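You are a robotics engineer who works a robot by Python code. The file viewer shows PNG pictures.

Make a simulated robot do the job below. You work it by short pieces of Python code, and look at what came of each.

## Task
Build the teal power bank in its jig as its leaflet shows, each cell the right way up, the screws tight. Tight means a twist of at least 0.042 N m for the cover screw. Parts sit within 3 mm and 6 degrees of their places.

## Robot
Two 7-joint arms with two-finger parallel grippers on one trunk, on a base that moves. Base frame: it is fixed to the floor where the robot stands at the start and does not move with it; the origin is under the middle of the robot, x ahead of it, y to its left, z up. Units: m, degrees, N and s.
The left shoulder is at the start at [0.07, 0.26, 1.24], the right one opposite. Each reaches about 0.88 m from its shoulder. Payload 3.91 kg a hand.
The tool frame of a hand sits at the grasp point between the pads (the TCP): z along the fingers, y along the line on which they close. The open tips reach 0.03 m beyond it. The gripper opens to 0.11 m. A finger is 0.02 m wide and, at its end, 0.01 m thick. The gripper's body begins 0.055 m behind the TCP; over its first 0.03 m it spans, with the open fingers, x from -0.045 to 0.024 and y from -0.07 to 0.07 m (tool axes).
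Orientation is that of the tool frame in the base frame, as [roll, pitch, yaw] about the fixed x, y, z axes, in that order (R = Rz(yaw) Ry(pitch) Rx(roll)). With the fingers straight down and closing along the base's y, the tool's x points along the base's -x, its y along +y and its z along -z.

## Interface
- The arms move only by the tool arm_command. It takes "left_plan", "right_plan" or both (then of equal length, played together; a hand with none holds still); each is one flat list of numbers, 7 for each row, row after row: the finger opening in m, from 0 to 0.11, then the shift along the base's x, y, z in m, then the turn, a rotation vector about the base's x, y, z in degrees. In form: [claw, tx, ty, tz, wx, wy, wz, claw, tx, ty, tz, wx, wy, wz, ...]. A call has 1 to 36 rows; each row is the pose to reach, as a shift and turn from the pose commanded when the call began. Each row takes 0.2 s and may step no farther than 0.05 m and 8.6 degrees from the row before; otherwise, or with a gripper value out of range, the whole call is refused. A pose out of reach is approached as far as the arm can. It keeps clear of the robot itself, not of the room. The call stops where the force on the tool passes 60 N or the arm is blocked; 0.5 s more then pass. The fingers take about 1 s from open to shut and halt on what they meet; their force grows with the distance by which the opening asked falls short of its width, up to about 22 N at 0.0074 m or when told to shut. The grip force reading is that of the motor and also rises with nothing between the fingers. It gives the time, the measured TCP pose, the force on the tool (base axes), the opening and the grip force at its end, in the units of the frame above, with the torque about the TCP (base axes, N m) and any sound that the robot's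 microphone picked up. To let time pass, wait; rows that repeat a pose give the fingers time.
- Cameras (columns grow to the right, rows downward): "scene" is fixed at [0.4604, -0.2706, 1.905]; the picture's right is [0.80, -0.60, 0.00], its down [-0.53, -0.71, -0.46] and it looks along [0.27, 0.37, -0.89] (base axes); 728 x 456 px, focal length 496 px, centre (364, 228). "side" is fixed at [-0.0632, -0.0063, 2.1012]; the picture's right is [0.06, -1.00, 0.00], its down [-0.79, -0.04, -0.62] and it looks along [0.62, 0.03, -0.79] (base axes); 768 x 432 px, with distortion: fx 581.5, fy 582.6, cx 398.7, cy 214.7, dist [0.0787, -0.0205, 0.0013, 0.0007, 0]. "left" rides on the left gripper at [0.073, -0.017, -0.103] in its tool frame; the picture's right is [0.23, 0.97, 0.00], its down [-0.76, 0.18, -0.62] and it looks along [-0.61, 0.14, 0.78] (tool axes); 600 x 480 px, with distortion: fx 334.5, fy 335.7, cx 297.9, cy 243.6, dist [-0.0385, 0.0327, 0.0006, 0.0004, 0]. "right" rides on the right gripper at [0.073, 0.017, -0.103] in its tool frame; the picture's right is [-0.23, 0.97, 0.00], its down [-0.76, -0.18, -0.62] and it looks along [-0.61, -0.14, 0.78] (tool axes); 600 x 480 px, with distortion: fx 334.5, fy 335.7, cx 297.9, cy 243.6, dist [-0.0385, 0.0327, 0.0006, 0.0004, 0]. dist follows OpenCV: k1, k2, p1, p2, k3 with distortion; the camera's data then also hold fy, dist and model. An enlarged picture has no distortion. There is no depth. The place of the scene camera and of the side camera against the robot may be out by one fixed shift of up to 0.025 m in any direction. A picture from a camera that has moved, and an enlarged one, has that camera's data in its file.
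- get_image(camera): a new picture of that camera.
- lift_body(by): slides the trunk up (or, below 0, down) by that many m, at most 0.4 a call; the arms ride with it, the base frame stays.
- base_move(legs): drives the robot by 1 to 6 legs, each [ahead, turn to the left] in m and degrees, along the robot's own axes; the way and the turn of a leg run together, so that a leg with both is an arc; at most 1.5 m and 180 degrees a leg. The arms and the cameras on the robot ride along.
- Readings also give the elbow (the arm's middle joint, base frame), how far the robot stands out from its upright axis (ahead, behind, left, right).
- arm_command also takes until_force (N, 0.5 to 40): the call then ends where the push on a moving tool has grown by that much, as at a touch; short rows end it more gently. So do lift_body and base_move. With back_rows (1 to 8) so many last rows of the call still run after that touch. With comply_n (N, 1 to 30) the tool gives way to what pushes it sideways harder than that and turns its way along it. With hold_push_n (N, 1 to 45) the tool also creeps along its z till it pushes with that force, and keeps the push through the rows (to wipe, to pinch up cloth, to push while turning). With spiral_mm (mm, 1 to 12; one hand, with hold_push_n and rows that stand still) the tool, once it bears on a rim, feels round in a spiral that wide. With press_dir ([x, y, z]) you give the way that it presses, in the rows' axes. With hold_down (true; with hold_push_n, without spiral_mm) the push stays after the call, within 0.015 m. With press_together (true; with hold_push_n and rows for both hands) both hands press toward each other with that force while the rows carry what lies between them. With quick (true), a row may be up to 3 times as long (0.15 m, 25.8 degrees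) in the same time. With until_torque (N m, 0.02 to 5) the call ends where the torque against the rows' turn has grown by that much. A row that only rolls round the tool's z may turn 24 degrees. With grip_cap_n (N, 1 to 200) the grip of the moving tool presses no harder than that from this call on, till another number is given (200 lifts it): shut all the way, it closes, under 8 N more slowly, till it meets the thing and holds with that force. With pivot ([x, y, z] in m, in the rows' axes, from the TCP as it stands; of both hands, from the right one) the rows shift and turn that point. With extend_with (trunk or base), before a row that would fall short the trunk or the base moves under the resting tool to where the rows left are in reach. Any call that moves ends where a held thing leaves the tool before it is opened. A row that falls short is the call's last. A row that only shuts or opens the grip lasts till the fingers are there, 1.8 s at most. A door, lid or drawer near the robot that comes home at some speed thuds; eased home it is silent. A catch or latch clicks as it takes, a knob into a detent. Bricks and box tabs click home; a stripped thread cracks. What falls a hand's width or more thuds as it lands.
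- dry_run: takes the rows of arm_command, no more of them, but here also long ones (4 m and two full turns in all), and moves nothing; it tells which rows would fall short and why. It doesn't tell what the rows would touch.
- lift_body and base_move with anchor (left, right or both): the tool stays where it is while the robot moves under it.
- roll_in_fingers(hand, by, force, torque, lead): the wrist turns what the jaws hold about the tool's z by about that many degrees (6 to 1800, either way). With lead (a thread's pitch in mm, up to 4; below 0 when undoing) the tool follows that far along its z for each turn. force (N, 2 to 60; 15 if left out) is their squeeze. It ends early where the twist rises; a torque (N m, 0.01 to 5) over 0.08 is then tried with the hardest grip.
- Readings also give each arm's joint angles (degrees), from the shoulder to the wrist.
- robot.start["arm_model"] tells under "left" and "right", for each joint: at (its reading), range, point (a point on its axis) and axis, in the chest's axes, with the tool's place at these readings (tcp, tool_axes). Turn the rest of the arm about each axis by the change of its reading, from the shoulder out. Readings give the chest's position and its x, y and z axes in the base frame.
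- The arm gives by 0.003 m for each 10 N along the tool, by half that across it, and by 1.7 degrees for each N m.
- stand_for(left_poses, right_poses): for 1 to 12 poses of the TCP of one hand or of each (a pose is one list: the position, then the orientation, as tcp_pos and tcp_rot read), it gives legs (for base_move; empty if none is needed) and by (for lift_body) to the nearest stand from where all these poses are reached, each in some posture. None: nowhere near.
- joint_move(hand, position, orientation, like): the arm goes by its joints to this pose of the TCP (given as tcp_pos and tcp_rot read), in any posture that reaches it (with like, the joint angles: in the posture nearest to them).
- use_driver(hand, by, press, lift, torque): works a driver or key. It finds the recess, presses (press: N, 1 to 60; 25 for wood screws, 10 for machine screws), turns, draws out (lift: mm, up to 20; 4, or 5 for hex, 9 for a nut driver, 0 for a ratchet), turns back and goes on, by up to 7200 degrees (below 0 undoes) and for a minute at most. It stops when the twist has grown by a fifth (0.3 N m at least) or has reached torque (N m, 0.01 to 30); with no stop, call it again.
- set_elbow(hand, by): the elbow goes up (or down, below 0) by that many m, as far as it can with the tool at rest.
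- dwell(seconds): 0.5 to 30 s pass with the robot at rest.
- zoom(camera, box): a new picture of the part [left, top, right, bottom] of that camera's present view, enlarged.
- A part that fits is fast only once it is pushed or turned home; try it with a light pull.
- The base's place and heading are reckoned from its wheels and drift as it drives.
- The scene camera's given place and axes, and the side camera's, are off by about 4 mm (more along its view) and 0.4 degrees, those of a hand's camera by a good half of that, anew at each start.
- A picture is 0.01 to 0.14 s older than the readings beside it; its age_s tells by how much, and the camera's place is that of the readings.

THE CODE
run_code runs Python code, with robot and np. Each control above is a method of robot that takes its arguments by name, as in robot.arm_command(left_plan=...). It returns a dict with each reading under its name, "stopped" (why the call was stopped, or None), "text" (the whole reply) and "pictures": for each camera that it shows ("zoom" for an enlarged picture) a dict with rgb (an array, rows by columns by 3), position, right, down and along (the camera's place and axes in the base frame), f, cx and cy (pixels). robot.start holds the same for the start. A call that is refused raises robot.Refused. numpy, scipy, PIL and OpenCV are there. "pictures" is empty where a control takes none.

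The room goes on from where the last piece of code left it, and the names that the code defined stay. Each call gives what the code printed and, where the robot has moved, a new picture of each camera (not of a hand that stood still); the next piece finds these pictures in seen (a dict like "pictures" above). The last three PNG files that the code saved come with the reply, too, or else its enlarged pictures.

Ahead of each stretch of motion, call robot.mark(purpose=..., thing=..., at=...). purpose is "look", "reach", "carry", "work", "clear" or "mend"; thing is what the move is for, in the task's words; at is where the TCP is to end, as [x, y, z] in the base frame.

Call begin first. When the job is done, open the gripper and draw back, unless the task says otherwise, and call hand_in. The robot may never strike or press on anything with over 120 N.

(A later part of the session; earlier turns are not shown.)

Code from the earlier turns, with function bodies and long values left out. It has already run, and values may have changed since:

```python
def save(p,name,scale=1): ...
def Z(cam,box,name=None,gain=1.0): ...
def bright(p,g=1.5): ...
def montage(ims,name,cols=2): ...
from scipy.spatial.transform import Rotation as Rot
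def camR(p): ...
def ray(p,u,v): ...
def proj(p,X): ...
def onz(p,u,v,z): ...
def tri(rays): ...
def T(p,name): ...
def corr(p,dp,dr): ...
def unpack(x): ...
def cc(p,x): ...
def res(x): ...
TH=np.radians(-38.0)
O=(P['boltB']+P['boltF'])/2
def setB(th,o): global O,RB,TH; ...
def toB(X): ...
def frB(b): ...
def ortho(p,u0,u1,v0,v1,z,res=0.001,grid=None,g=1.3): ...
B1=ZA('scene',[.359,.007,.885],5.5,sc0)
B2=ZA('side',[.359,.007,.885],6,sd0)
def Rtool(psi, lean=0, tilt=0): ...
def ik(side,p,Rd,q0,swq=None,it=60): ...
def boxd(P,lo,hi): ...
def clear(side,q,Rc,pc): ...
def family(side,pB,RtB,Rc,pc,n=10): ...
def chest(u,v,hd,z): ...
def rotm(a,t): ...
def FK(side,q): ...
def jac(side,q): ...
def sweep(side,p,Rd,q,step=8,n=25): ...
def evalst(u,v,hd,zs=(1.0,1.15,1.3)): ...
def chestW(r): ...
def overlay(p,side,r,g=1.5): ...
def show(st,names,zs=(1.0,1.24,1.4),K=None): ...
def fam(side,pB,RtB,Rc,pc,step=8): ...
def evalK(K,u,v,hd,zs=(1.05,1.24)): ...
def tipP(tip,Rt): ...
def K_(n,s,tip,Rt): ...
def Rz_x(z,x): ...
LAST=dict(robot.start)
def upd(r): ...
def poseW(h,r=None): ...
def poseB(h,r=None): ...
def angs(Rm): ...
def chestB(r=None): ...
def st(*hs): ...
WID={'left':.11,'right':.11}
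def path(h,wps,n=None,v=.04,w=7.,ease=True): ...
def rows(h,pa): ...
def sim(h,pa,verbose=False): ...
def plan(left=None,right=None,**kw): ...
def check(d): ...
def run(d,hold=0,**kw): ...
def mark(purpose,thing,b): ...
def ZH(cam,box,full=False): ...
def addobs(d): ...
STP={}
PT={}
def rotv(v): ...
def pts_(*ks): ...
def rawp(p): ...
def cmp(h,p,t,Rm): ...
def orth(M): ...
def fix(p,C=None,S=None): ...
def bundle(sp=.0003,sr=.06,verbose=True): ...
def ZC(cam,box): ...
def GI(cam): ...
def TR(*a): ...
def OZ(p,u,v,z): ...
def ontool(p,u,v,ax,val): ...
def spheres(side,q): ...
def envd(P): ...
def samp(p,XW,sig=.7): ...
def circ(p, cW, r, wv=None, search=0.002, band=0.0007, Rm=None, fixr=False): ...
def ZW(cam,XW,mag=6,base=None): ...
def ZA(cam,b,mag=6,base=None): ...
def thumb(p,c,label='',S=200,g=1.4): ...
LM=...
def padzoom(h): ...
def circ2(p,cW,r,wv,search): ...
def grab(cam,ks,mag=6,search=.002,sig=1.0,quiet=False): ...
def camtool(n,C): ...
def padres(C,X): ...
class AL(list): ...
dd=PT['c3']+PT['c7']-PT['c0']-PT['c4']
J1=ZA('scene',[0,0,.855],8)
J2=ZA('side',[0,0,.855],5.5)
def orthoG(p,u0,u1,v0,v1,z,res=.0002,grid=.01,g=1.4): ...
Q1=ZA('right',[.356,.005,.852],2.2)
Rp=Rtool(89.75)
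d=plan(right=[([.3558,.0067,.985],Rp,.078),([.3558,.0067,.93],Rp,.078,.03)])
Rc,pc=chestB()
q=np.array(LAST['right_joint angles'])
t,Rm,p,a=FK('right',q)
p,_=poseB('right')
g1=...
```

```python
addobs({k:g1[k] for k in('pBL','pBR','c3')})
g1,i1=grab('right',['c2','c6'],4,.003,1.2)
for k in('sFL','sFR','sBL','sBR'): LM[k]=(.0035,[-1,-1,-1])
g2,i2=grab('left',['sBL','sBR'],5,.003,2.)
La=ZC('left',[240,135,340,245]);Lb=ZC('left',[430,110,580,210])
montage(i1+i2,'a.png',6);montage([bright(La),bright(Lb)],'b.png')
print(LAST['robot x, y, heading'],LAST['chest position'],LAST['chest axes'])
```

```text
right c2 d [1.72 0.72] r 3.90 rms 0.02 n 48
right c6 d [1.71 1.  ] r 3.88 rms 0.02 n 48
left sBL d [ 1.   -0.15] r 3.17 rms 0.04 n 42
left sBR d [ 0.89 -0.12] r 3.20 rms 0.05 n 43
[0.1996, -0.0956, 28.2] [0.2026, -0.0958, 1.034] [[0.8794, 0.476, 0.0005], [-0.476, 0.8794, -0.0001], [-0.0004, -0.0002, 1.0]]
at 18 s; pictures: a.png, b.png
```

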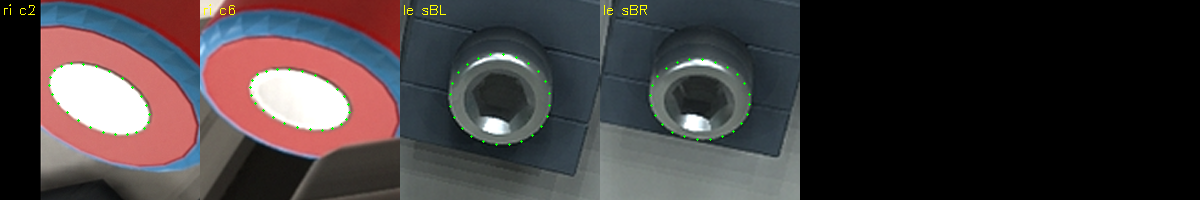

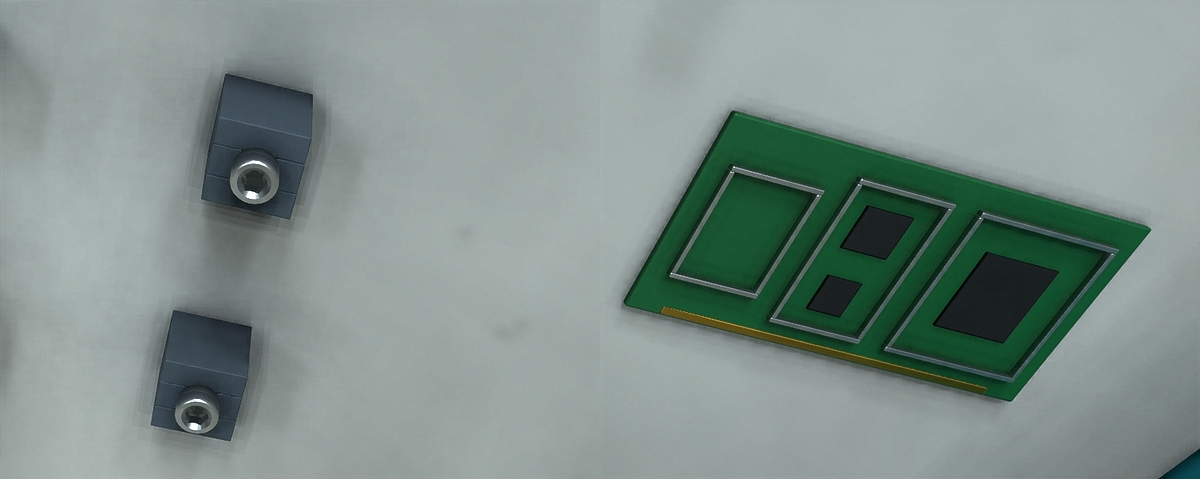

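```python
addobs(g1);addobs(g2);addobs({'chipA':[(Lb,396,297)],'chipB':[(Lb,234.5,295.5)]})
_b=bundle
def bundle(sp=.0005,sr=.07,verbose=True): _b(sp,sr,verbose)
bundle()
def poseB(h,r=None):
    p,Rm=poseW(h,r); s=STP.get((h,1,(r or LAST)['time']))
    if s is not None: p=p+s[:3];Rm=rotv(s[3:])@Rm
    return toB(p),RB.T@Rm
pts_('boltF','boltB','pBL','pBR','pFL','pFR','c0','c7');st()
PB=lambda k:toB(PT[k])
cpl=np.mean([PB(k) for k in('pBL','pBR','pFL','pFR')],0);print(cpl)
r=run(plan(right=[([cpl[0],cpl[1],.886],Rp,.078,.025)]));st('right')
r=run(plan(right=[([cpl[0],cpl[1],.874],Rp,.076,.002)],ease=False),until_force=2.5);st('right');print(r['text'][:400])
```

```text
chi2 128.0 dof 218 O [0.6056 0.086  0.    ] TH -37.98 ep0 [-0.8707  0.5533  0.1455]
scene [  2.9  -11.62  15.     0.36  -0.14   0.08] +- [2.31 2.3  1.4  0.12 0.12 0.06]
side [-8.07 -5.04 15.92  0.39 -0.09  0.17] +- [2.64 2.82 1.62 0.11 0.1  0.07]
left [ 0.12 -1.03 -3.02 -0.06 -0.    0.03] +- [0.29 0.37 0.83 0.09 0.08 0.07]
right [ 1.47 -0.04 -0.24 -0.19 -0.3   0.37] +- [0.24 0.36 0.77 0.09 0.07 0.06]
stop rms [0.47 0.5  0.44 0.02 0.02 0.04]
boltF [  0.6 -47.  851.1]; boltB [  0.1  47.1 852. ]; pBL [334.6  60.1 939.9]; pBR [378.7  59.9 939.9]; pFL [334.  -45.8 940.3]; pFR [378.2 -45.9 939.7]; c0 [135.3  25.1 913.5]; c7 [285.4 -29.8 913.3]; 
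left tcp [-214.5   16.8  936.3] tip [-214.4   17.   906.3] psi/lean/tilt [-178.62    0.18   -0.22] w 0.0852 g 0.1 F [0.2, 0.1, -0.6] M [0.0, -0.01, -0.02] 
   q [133.5, 27.0, -108.0, 135.5, -63.7, 28.5, 134.1] clr 0.075 shelf:elbow
right tcp [355.9   6.5 927.5] tip [356.    6.4 897.5] psi/lean/tilt [90.07  0.09 -0.2 ] w 0.0784 g 0.1 F [-0.2, -0.4, 0.8] M [0.03, -0.01, -0.03] 
   q [126.7, 30.1, -133.2, 80.5, -73.2, 34.2, -70.1] clr 0.014 wall:body
   t 18.1 stopped None chest [-0.206 -0.391  1.034]
[0.3564 0.0071 0.9399]
right tcp [356.1   8.4 884.3] tip [356.2   8.4 854.3] psi/lean/tilt [89.48  0.1  -0.2 ] w 0.0784 g 0.0 F [0.4, -0.4, -0.4] M [0.02, -0.03, 0.0] 
   q [122.3, 31.6, -132.1, 82.5, -70.2, 29.8, -67.1] clr 0.014 wall:body
   t 19.2 stopped None chest [-0.206 -0.391  1.035]
STOPPED: stopped in row 5 (right hand): the force on the tool changed by as much as was asked; the commanded pose now lies on the row's line, as far along as the tool got
right tcp [356.5   7.6 879.9] tip [356.4   7.8 849.9] psi/lean/tilt [89.49 -0.3   0.2 ] w 0.0805 g 0.0 F [-0.5, 0.2, 1.5] M [0.0, 0.02, -0.02] 
   q [121.9, 32.4, -131.7, 83.2, -69.5, 28.9, -66.8] clr 0.011 wall:elbow
   t 20.8 stopped stopped in row 5 (right hand): the force on the tool changed by as much as was asked; the commanded pose now lies on the row's line, as far along as the tool got chest [-0.206 -0.391  1.035]
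time: 20.8
left_tcp_pos: [0.4479, 0.2329, 0.9363]
left_tcp_rot: [179.8, 0.1, 143.4]
left_ft_force: [-0.1, 0.2, 0.7]
left_moment: [0.0, -0.04, 0.0]
left_width: 0.0852
left_grip_force: 0.1
left_joint angles: [133.4, 27.0, -108.0, 135.6, -63.7, 28.5, 134.1]
left_elbow: [0.3011, 0.42, 1.2665]
right_tcp_pos: [0.8913, -0.1274, 0.8799]
right_tcp_rot: [-179.8, -0.3, 51.5]
right_ft_force: [-0.5, 0.2, 1.5]
at 21 s; pictures: scene, right, side
```

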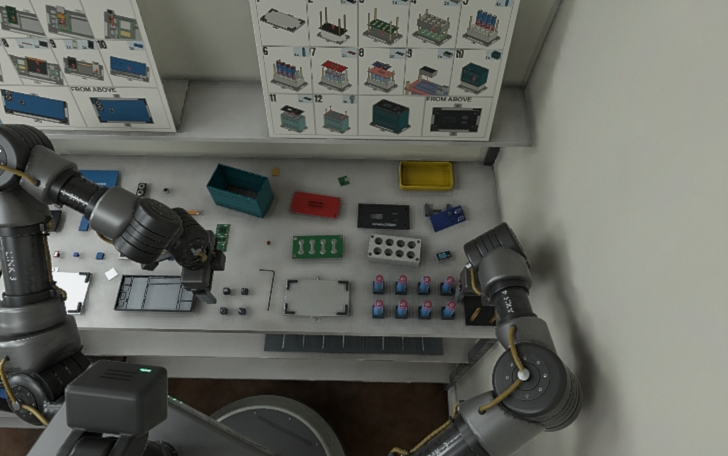

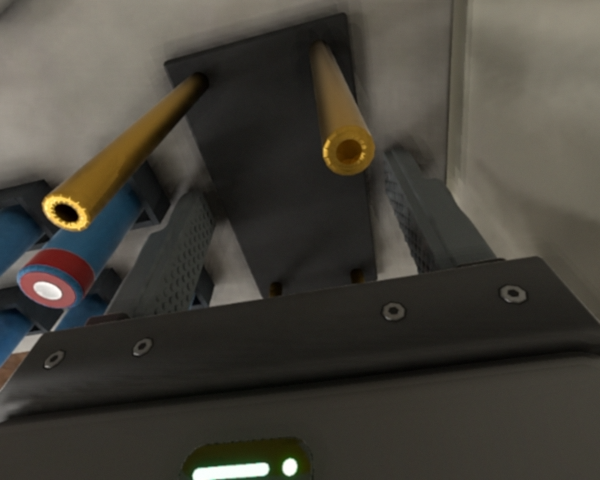

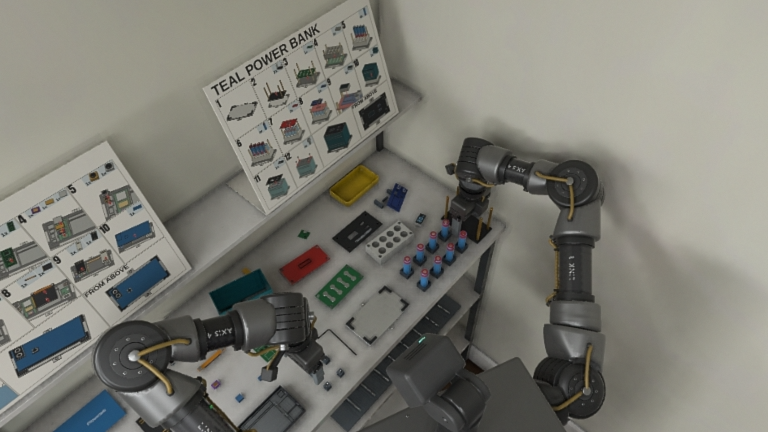

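```python
g1,i1=grab('right',['pBL','pBR','c3'],3,.003,1.5); addobs(g1); bundle(verbose=False); st('right'); pts_('pBL','pBR','c3')
p,Rm=poseB('right'); WID['right']=.08
mark('reach','base plate',p+[0,0,.0006])
r=run({'right':[(p+[0,0,.0006],Rm,.08),(p+[0,0,.0006],Rm,.06),(p+[0,0,.0006],Rm,.052)]},hold=2); st('right')
def intool(cam,k_pts,rad,wv,mag=3,search=.004):
    b=GI(cam);t,Rm=b['toolc'];out=[];ims=[]
    for x in k_pts:
        X=t+Rm@np.array(x);p=ZW(cam,X,mag,b)
        c=circ2(p,X,rad,wv,search) if p is not None else None
        if c is None: out.append(None);continue
        out.append(Rm.T@(c['X']-t));ims.append(thumb(p,c));print(np.round(out[-1]*1e3,2),'r %.2f rms %.2f'%(c['r']*1e3,c['rms']*1e3))
    return out,ims
o,ims=intool('right',[[.053,-.022,-.06],[.053,.022,-.06]],.00175,[1,.7,0])
```

```text
right pBL d [-0.68  0.32] r 1.79 rms 0.01 n 46
right pBR d [-0.34  0.34] r 1.80 rms 0.01 n 46
right c3 d [-0.7   0.26] r 3.91 rms 0.02 n 48
right tcp [356.8   7.3 879.7] tip [356.7   7.5 849.7] psi/lean/tilt [89.48 -0.3   0.2 ] w 0.0805 g 0.0 F [-0.5, 0.2, 1.5] M [0.0, 0.02, -0.02] 
   q [121.9, 32.4, -131.7, 83.2, -69.5, 28.9, -66.8] clr 0.011 wall:elbow
   t 20.8 stopped stopped in row 5 (right hand): the force on the tool changed by as much as was asked; the commanded pose now lies on the row's line, as far along as the tool got chest [-0.206 -0.391  1.035]
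pBL [334.5  60.2 940. ]; pBR [378.5  60.  939.9]; c3 [285.2  25.3 913.3]; 
right tcp [355.7   6.6 881.8] tip [355.6   6.8 851.8] psi/lean/tilt [89.48 -0.3   0.1 ] w 0.0653 g 21.6 F [0.1, -0.4, 0.2] M [-0.01, -0.05, -0.06] 
   q [122.0, 32.3, -131.7, 83.2, -69.6, 29.0, -66.7] clr 0.012 wall:elbow
   t 22.4 stopped None chest [-0.206 -0.391  1.035]
[ 53.42 -21.68 -60.  ] r 1.74 rms 0.01
[ 53.56  21.5  -60.  ] r 1.75 rms 0.01
at 22 s; pictures: scene, right, side, 192_zoom.png, 195_zoom.png, 196_zoom.png
```

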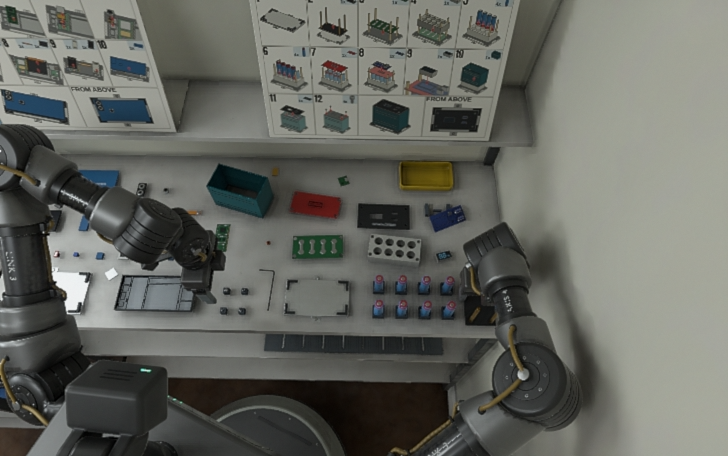

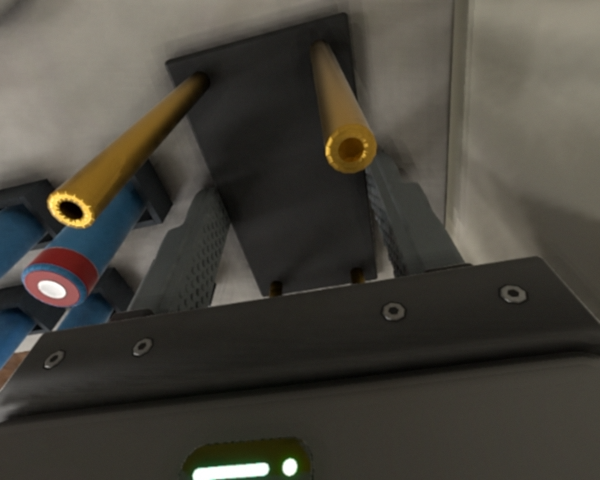

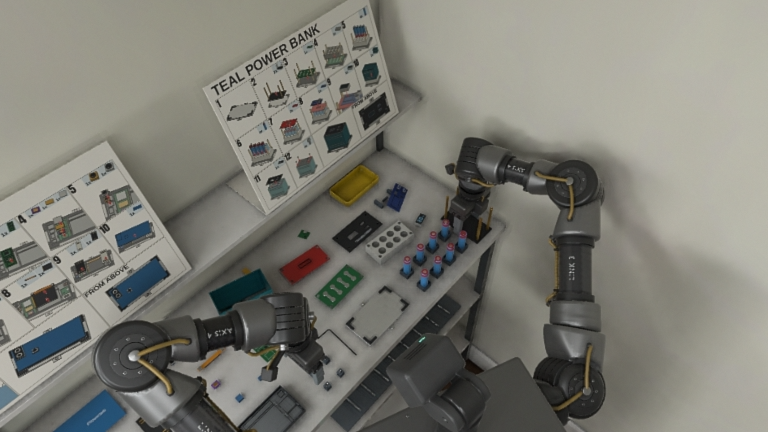

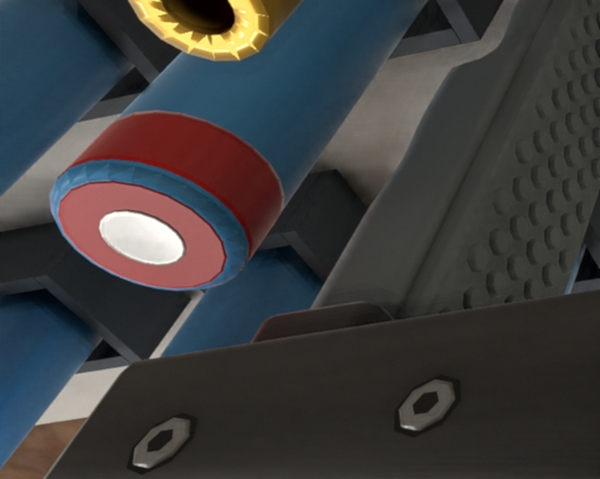

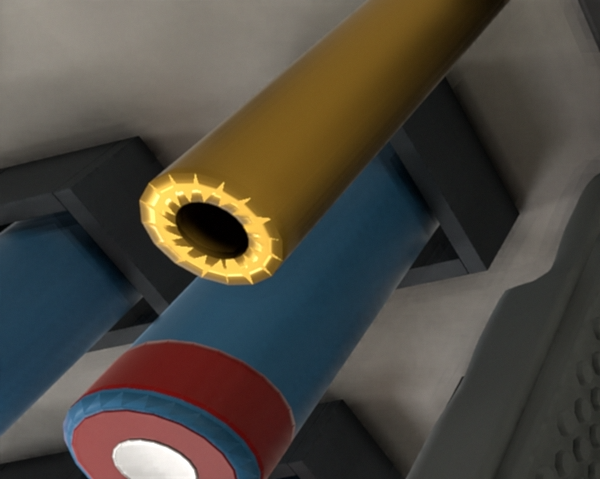

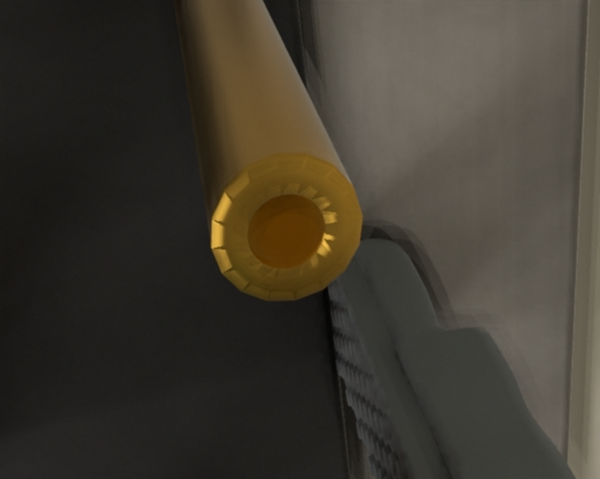

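```python
mark('carry','base plate',[0,0,.887])
p,Rm=poseB('right')
r=run(plan(right=[(p+[0,0,.02],Rm,None,.008)])); st('right')
o,ims=intool('right',[[.053,-.022,-.0592],[.053,.022,-.0592]],.00175,[1,.7,0]); montage(ims,'a.png')
```

```text
right tcp [355.7   6.7 899.9] tip [355.7   6.9 869.9] psi/lean/tilt [89.48 -0.3   0.1 ] w 0.0652 g 21.6 F [0.6, 0.7, -0.8] M [0.01, 0.05, 0.01] 
   q [123.9, 31.8, -131.7, 82.3, -71.4, 30.9, -67.9] clr 0.014 wall:body
   t 23.7 stopped None chest [-0.206 -0.391  1.035]
[ 53.12 -22.47 -59.2 ] r 1.83 rms 0.04
[ 53.19  21.56 -59.2 ] r 1.78 rms 0.01
at 24 s; pictures: scene, right, side, a.png
```

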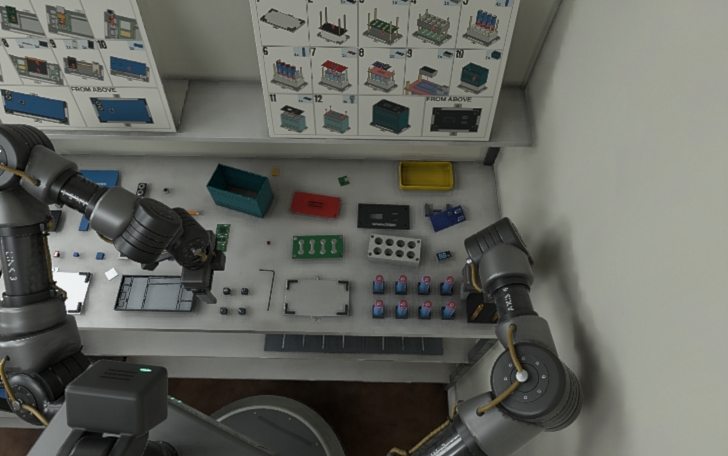

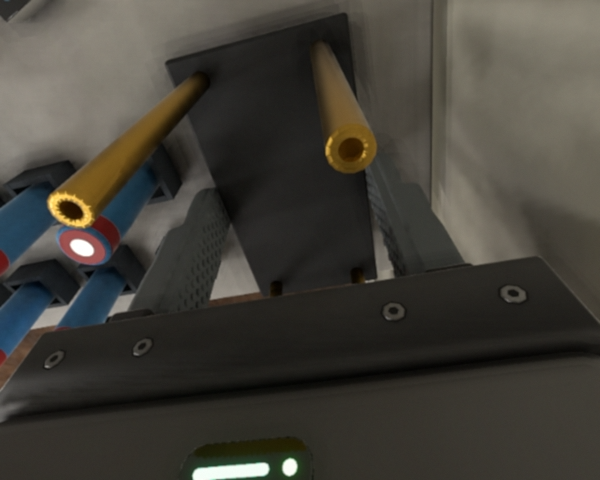

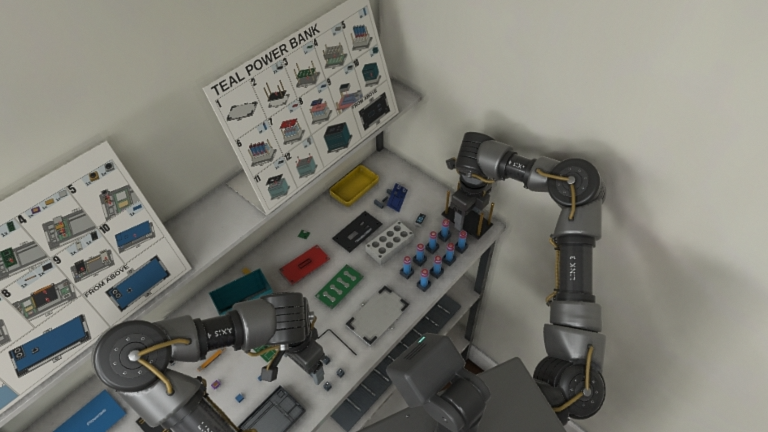

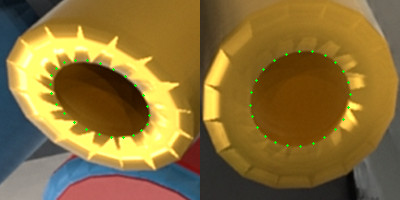

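```python
R180=Rtool(180)
d=plan(right=[([.355,.007,.972],Rp,None,.03),([.30,.005,.985],Rtool(97)),([.04,0,.975],Rtool(175)),([0,0,.94],R180,None,.03),([0,0,.897],R180,None,.02)]); check(d)
r=run(d); st('right')
Q=GI('right');Q1=ZA('right',[-.055,0,.857],2.0,Q)
montage([bright(Q1,1.7),orthoG(Q,-.08,.08,-.06,.06,.8575,g=1.7)],'a.png')
```

```text
sim right 21 rows, worst (0.014, 'wall:body', 0) end q [ 126.    4. -113.  110.  -58.   27.  -97.] unreached []
dry: every row is in reach
right tcp [  1.1  -0.3 897.8] tip [  1.1  -0.5 867.8] psi/lean/tilt [-179.92    0.      0.4 ] w 0.0652 g 22.0 F [1.1, 0.3, -1.9] M [0.0, 0.02, 0.0] 
   q [127.3, 3.3, -114.3, 109.8, -57.0, 28.2, -96.9] clr 0.102 bench:body
   t 28.4 stopped None chest [-0.206 -0.391  1.035]
at 28 s; pictures: scene, right, side, a.png
```

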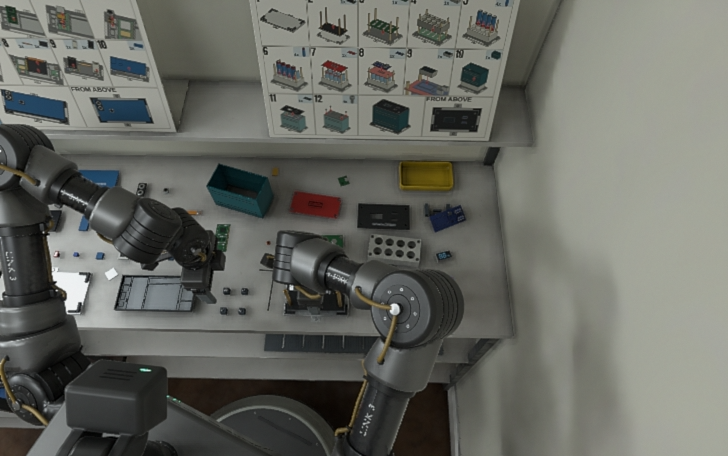

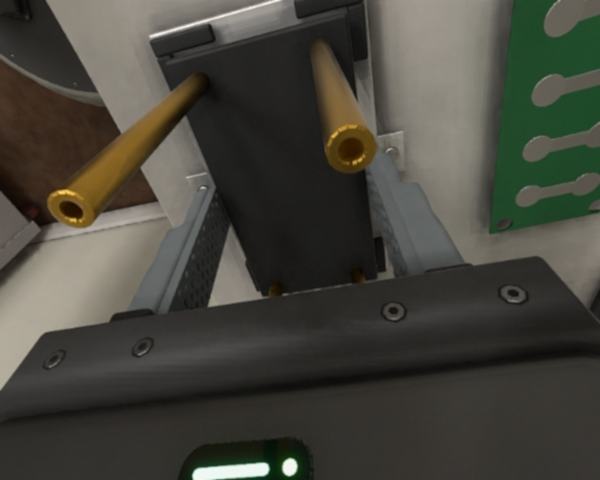

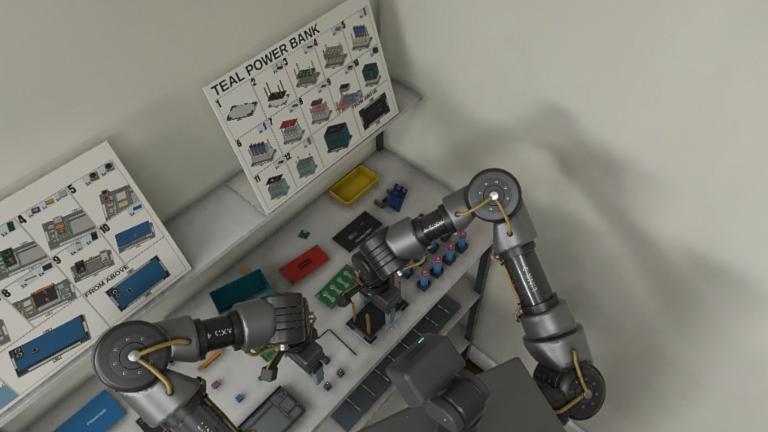

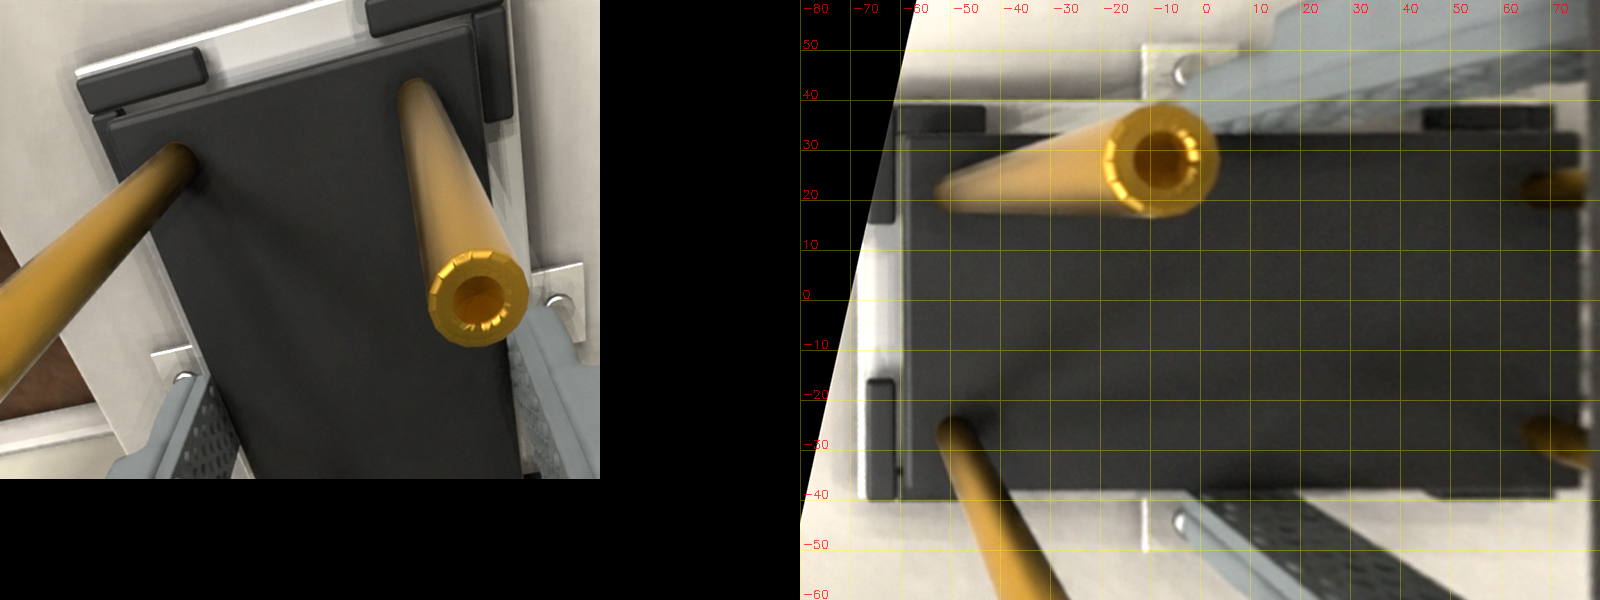

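```python
g1,i1=grab('right',['gp0F','gp3F','gp3B'],4,.004,1.2); addobs(g1)
bundle(); st('right'); pts_('boltF','boltB','gp0F','gp3F')
Q=GI('right');Q1=ZA('right',[-.055,-.025,.857],3.5,Q);Q2=ZA('right',[-.055,.025,.857],3.5,Q)
o,ims=intool('right',[[.053,-.022,-.0592],[.053,.022,-.0592]],.00175,[1,.7,0])
zt=poseB('right')[0][2]-.0293
montage([orthoG(Q1,-.075,-.035,-.045,-.01,.8575,.0001,.005,1.8),orthoG(Q2,-.075,-.035,.01,.045,.8575,.0001,.005,1.8),orthoG(Q1,-.075,-.035,-.045,-.01,zt,.0001,.005,1.8),orthoG(Q2,-.075,-.035,.01,.045,zt,.0001,.005,1.8),
orthoG(J1,-.075,-.035,-.045,-.01,.8575,.0001,.005,1.8),orthoG(J1,-.075,-.035,.01,.045,.8575,.0001,.005,1.8)]+i1,'a.png',4)
```

```text
right gp0F d [ 1.22 -0.32] r 6.01 rms 0.02 n 34
right gp3F d [ 1.25 -0.33] r 6.02 rms 0.03 n 41
right gp3B d [ 1.18 -0.36] r 6.03 rms 0.04 n 40
chi2 133.4 dof 230 O [0.6056 0.086  0.    ] TH -37.98 ep0 [-0.6901  0.324   0.1585]
scene [  2.67 -11.79  15.08   0.36  -0.15   0.11] +- [2.27 2.23 1.36 0.11 0.12 0.06]
side [-8.04 -4.73 16.16  0.37 -0.08  0.2 ] +- [2.58 2.71 1.58 0.11 0.1  0.07]
left [ 0.13 -1.06 -3.12 -0.04  0.    0.05] +- [0.29 0.37 0.81 0.08 0.08 0.07]
right [ 1.5  -0.08 -0.43 -0.17 -0.3   0.4 ] +- [0.23 0.35 0.74 0.08 0.07 0.06]
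stop rms [0.44 0.53 0.42 0.02 0.02 0.03]
right tcp [  0.4  -0.  897.8] tip [  0.3  -0.2 867.8] psi/lean/tilt [-179.89   -0.01    0.4 ] w 0.0652 g 22.0 F [1.1, 0.3, -1.9] M [0.0, 0.02, 0.0] 
   q [127.3, 3.3, -114.3, 109.8, -57.0, 28.2, -96.9] clr 0.102 bench:body
   t 28.4 stopped None chest [-0.206 -0.391  1.035]
boltF [  0.8 -47.  851.3]; boltB [  0.2  47.1 852.2]; gp0F [-42.1 107.1 859. ]; gp3F [ 32.8 110.7 858.9]; 
[ 53.15 -22.56 -59.2 ] r 1.78 rms 0.01
[ 53.29  21.64 -59.2 ] r 1.80 rms 0.01
at 28 s; pictures: a.png
```

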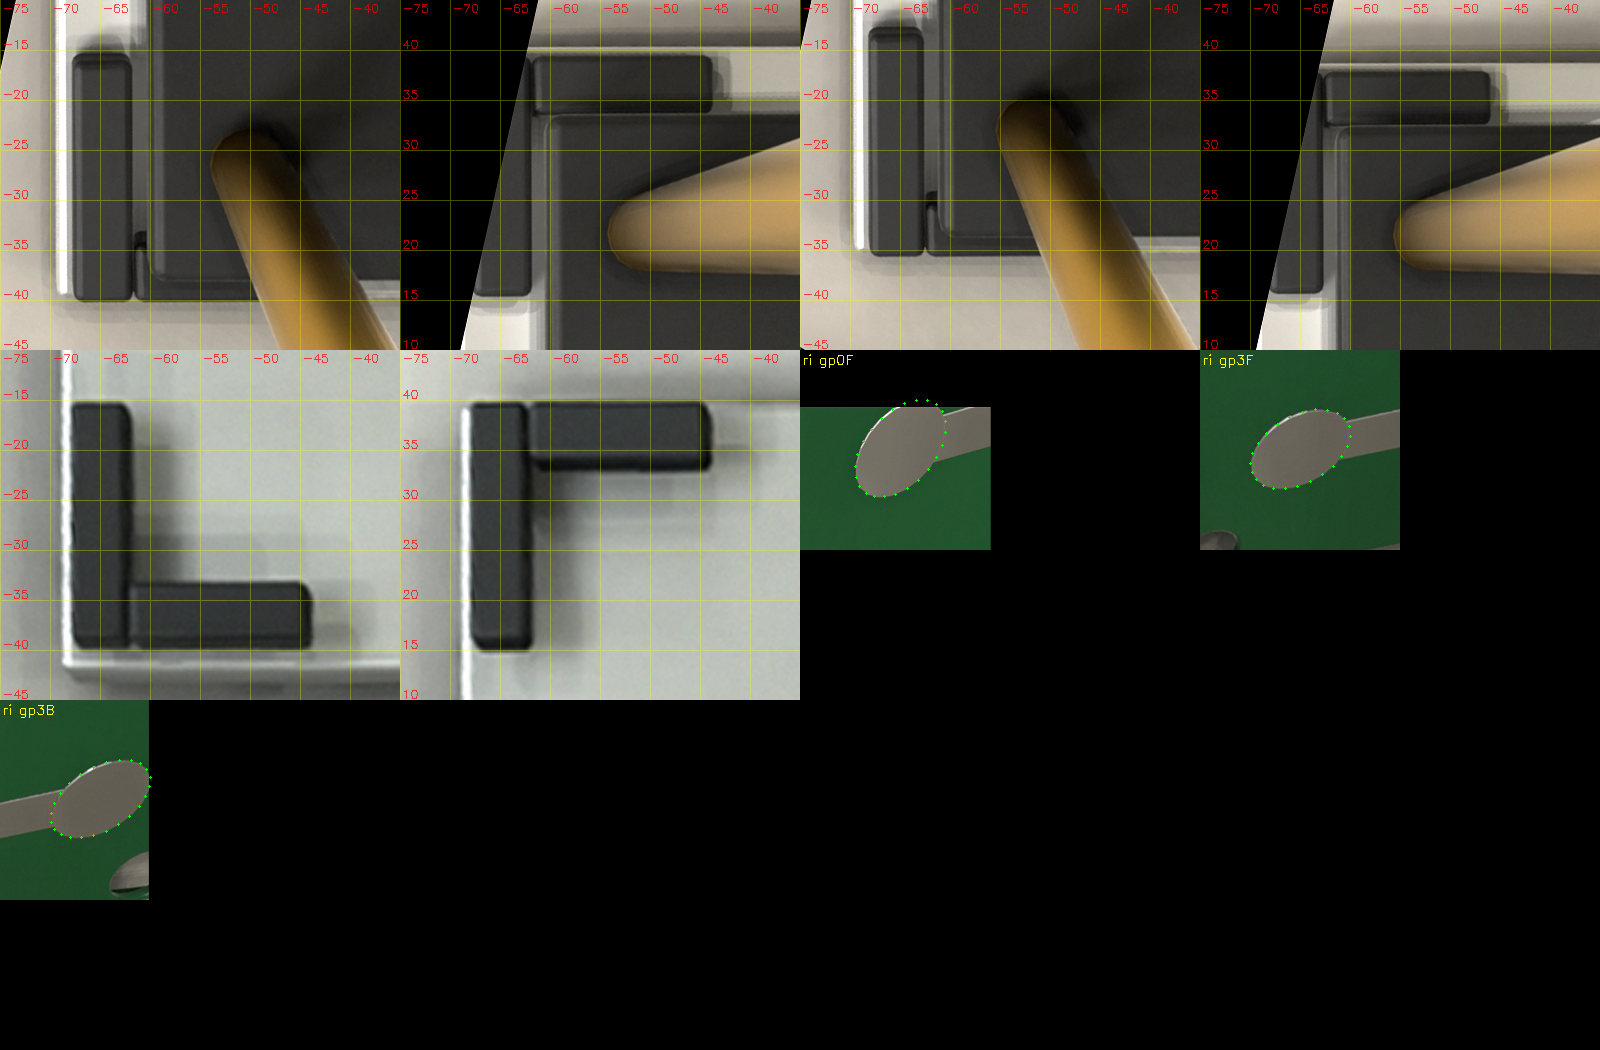

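```python
p,Rm=poseB('right')
tg=np.array([.0007,.0005,.8925])
r=run(plan(right=[(tg,R180,None,.003),([tg[0],tg[1],.883],R180,None,.002)],ease=False),until_force=4); st('right')
g1,i1=grab('right',['gp3F','gp3B'],4,.004,1.2); addobs(g1);bundle(verbose=False);st('right')
Q=GI('right');Q1=ZA('right',[-.055,0,.857],2.2,Q)
montage([bright(Q1,1.8),bright(ZA('side',[0,0,.857],7),1.8)],'a.png')
```

```text
STOPPED: stopped in row 6 (right hand): the force on the tool changed by as much as was asked; the commanded pose now lies on the row's line, as far along as the tool got
right tcp [  0.2   0.4 889. ] tip [  0.3   0.6 859. ] psi/lean/tilt [-179.91    0.2    -0.3 ] w 0.0654 g 21.7 F [-0.6, 0.1, -0.9] M [0.01, -0.01, -0.01] 
   q [126.3, 3.2, -114.6, 110.3, -56.8, 26.4, -96.6] clr 0.093 bench:body
   t 30.1 stopped stopped in row 6 (right hand): the force on the tool changed by as much as was asked; the commanded pose now lies on the row's line, as far along as the tool got chest [-0.206 -0.391  1.035]
right gp3F d [-0.68 -0.12] r 6.02 rms 0.04 n 41
right gp3B d [-0.73 -0.07] r 6.07 rms 0.04 n 31
right tcp [  0.6   0.4 889.1] tip [  0.7   0.5 859.1] psi/lean/tilt [-179.93    0.21   -0.3 ] w 0.0654 g 21.7 F [-0.6, 0.1, -0.9] M [0.01, -0.01, -0.01] 
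   q [126.3, 3.2, -114.6, 110.3, -56.8, 26.4, -96.6] clr 0.093 bench:body
   t 30.1 stopped stopped in row 6 (right hand): the force on the tool changed by as much as was asked; the commanded pose now lies on the row's line, as far along as the tool got chest [-0.206 -0.391  1.035]
at 30 s; pictures: scene, right, side, a.png
```

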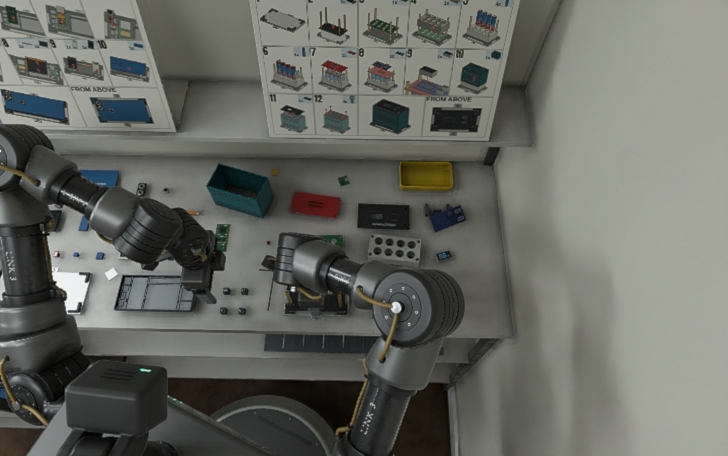

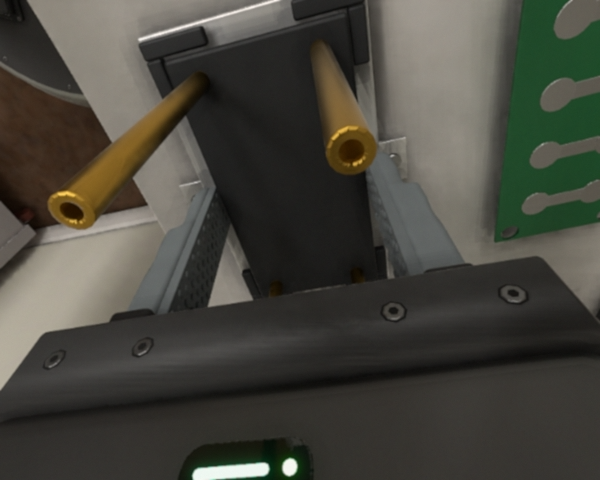

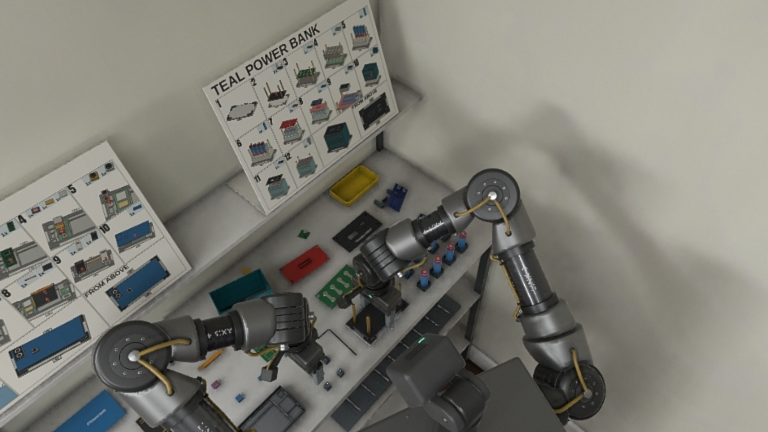

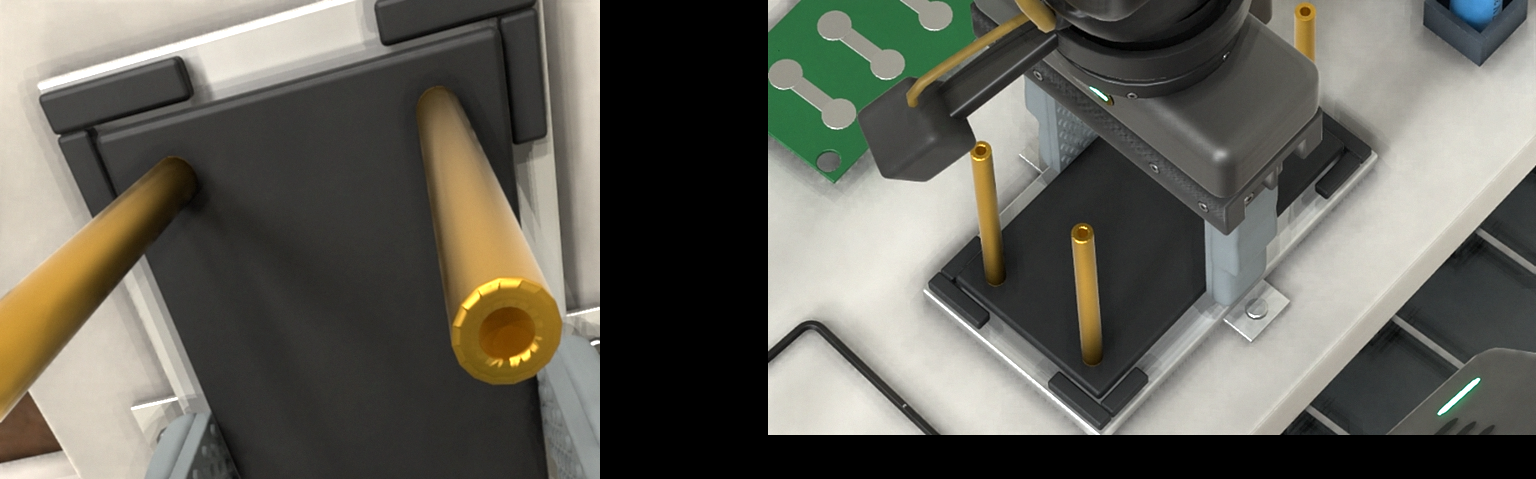

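```python
Q=GI('right');Q1=ZA('right',[-.055,-.025,.857],3.5,Q);Q2=ZA('right',[-.055,.025,.857],3.5,Q);Q3=ZA('right',[.055,0,.857],3,Q)
zt=.859
S7=ZA('scene',[0,-.03,.857],7);D7=ZA('side',[0,0,.857],7)
montage([orthoG(Q1,-.075,-.035,-.045,-.01,zt,.0001,.005,1.8),orthoG(Q2,-.075,-.035,.01,.045,zt,.0001,.005,1.8),orthoG(Q3,.035,.075,-.045,-.01,zt,.0001,.005,1.8),orthoG(Q3,.035,.075,.01,.045,zt,.0001,.005,1.8),
orthoG(S7,-.075,-.035,-.045,-.01,zt,.0001,.005,2),orthoG(S7,.035,.075,-.045,-.01,zt,.0001,.005,2),orthoG(D7,-.075,-.035,-.045,-.01,zt,.0001,.005,2),orthoG(D7,.035,.075,-.045,-.01,zt,.0001,.005,2)],'a.png',4)
```

```text
at 30 s; pictures: a.png
```

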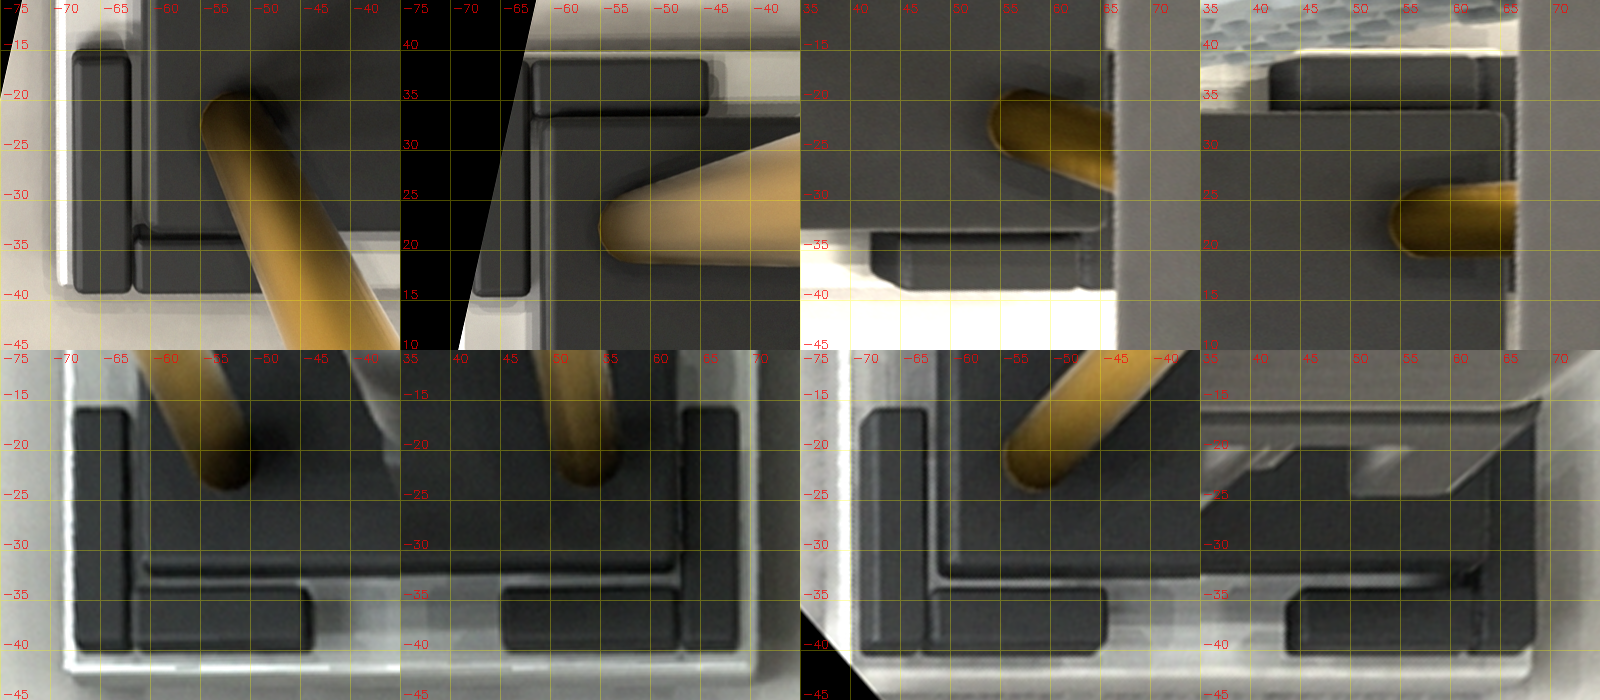

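```python
p,Rm=poseB('right'); Rn=Rot.from_euler('z',-.15,degrees=True).as_matrix()@Rm
q1=p+[0,-.0007,0.0002]
pa=[(q1,Rn,.052),(q1,Rn,.052)]+[(q1-[0,0,.0015*k],Rn,.052) for k in range(1,5)]
r=run({'right':pa},until_force=5); st('right')
g1,i1=grab('right',['gp3F','gp3B'],4,.004,1.2); addobs(g1);bundle(verbose=False);st('right')
Q=GI('right');Q1=ZA('right',[-.055,-.025,.857],3.5,Q);Q2=ZA('right',[-.055,.025,.857],3.5,Q);Q3=ZA('right',[.055,0,.857],3,Q)
zt=.858
S7=ZA('scene',[0,-.03,.857],7);D7=ZA('side',[0,0,.857],7)
montage([orthoG(Q1,-.075,-.035,-.045,-.01,zt,.0001,.005,1.8),orthoG(Q2,-.075,-.035,.01,.045,zt,.0001,.005,1.8),orthoG(Q3,.035,.075,-.045,-.01,zt,.0001,.005,1.8),orthoG(Q3,.035,.075,.01,.045,zt,.0001,.005,1.8),
orthoG(S7,-.075,-.035,-.045,-.01,zt,.0001,.005,2),orthoG(S7,.035,.075,-.045,-.01,zt,.0001,.005,2),orthoG(D7,-.075,-.035,-.045,-.01,zt,.0001,.005,2),orthoG(D7,.035,.075,-.045,-.01,zt,.0001,.005,2)],'a.png',4)
```

```text
STOPPED: stopped in row 6 (right hand): the force on the tool changed by as much as was asked; the commanded pose now lies on the row's line, as far along as the tool got
right tcp [  0.4  -0.5 887.3] tip [  0.5  -0.4 857.3] psi/lean/tilt [179.98   0.2   -0.2 ] w 0.0654 g 21.7 F [-1.1, -0.2, -0.4] M [0.03, 0.01, -0.01] 
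   q [126.1, 3.3, -114.5, 110.6, -56.8, 26.0, -96.4] clr 0.092 bench:body
   t 31.8 stopped stopped in row 6 (right hand): the force on the tool changed by as much as was asked; the commanded pose now lies on the row's line, as far along as the tool got chest [-0.206 -0.391  1.035]
right gp3F d [-0.09 -0.05] r 6.02 rms 0.04 n 41
right tcp [  0.4  -0.5 887.3] tip [  0.5  -0.4 857.3] psi/lean/tilt [179.98   0.2   -0.2 ] w 0.0654 g 21.7 F [-1.1, -0.2, -0.4] M [0.03, 0.01, -0.01] 
   q [126.1, 3.3, -114.5, 110.6, -56.8, 26.0, -96.4] clr 0.092 bench:body
   t 31.8 stopped stopped in row 6 (right hand): the force on the tool changed by as much as was asked; the commanded pose now lies on the row's line, as far along as the tool got chest [-0.206 -0.391  1.035]
at 32 s; pictures: scene, side, a.png
```

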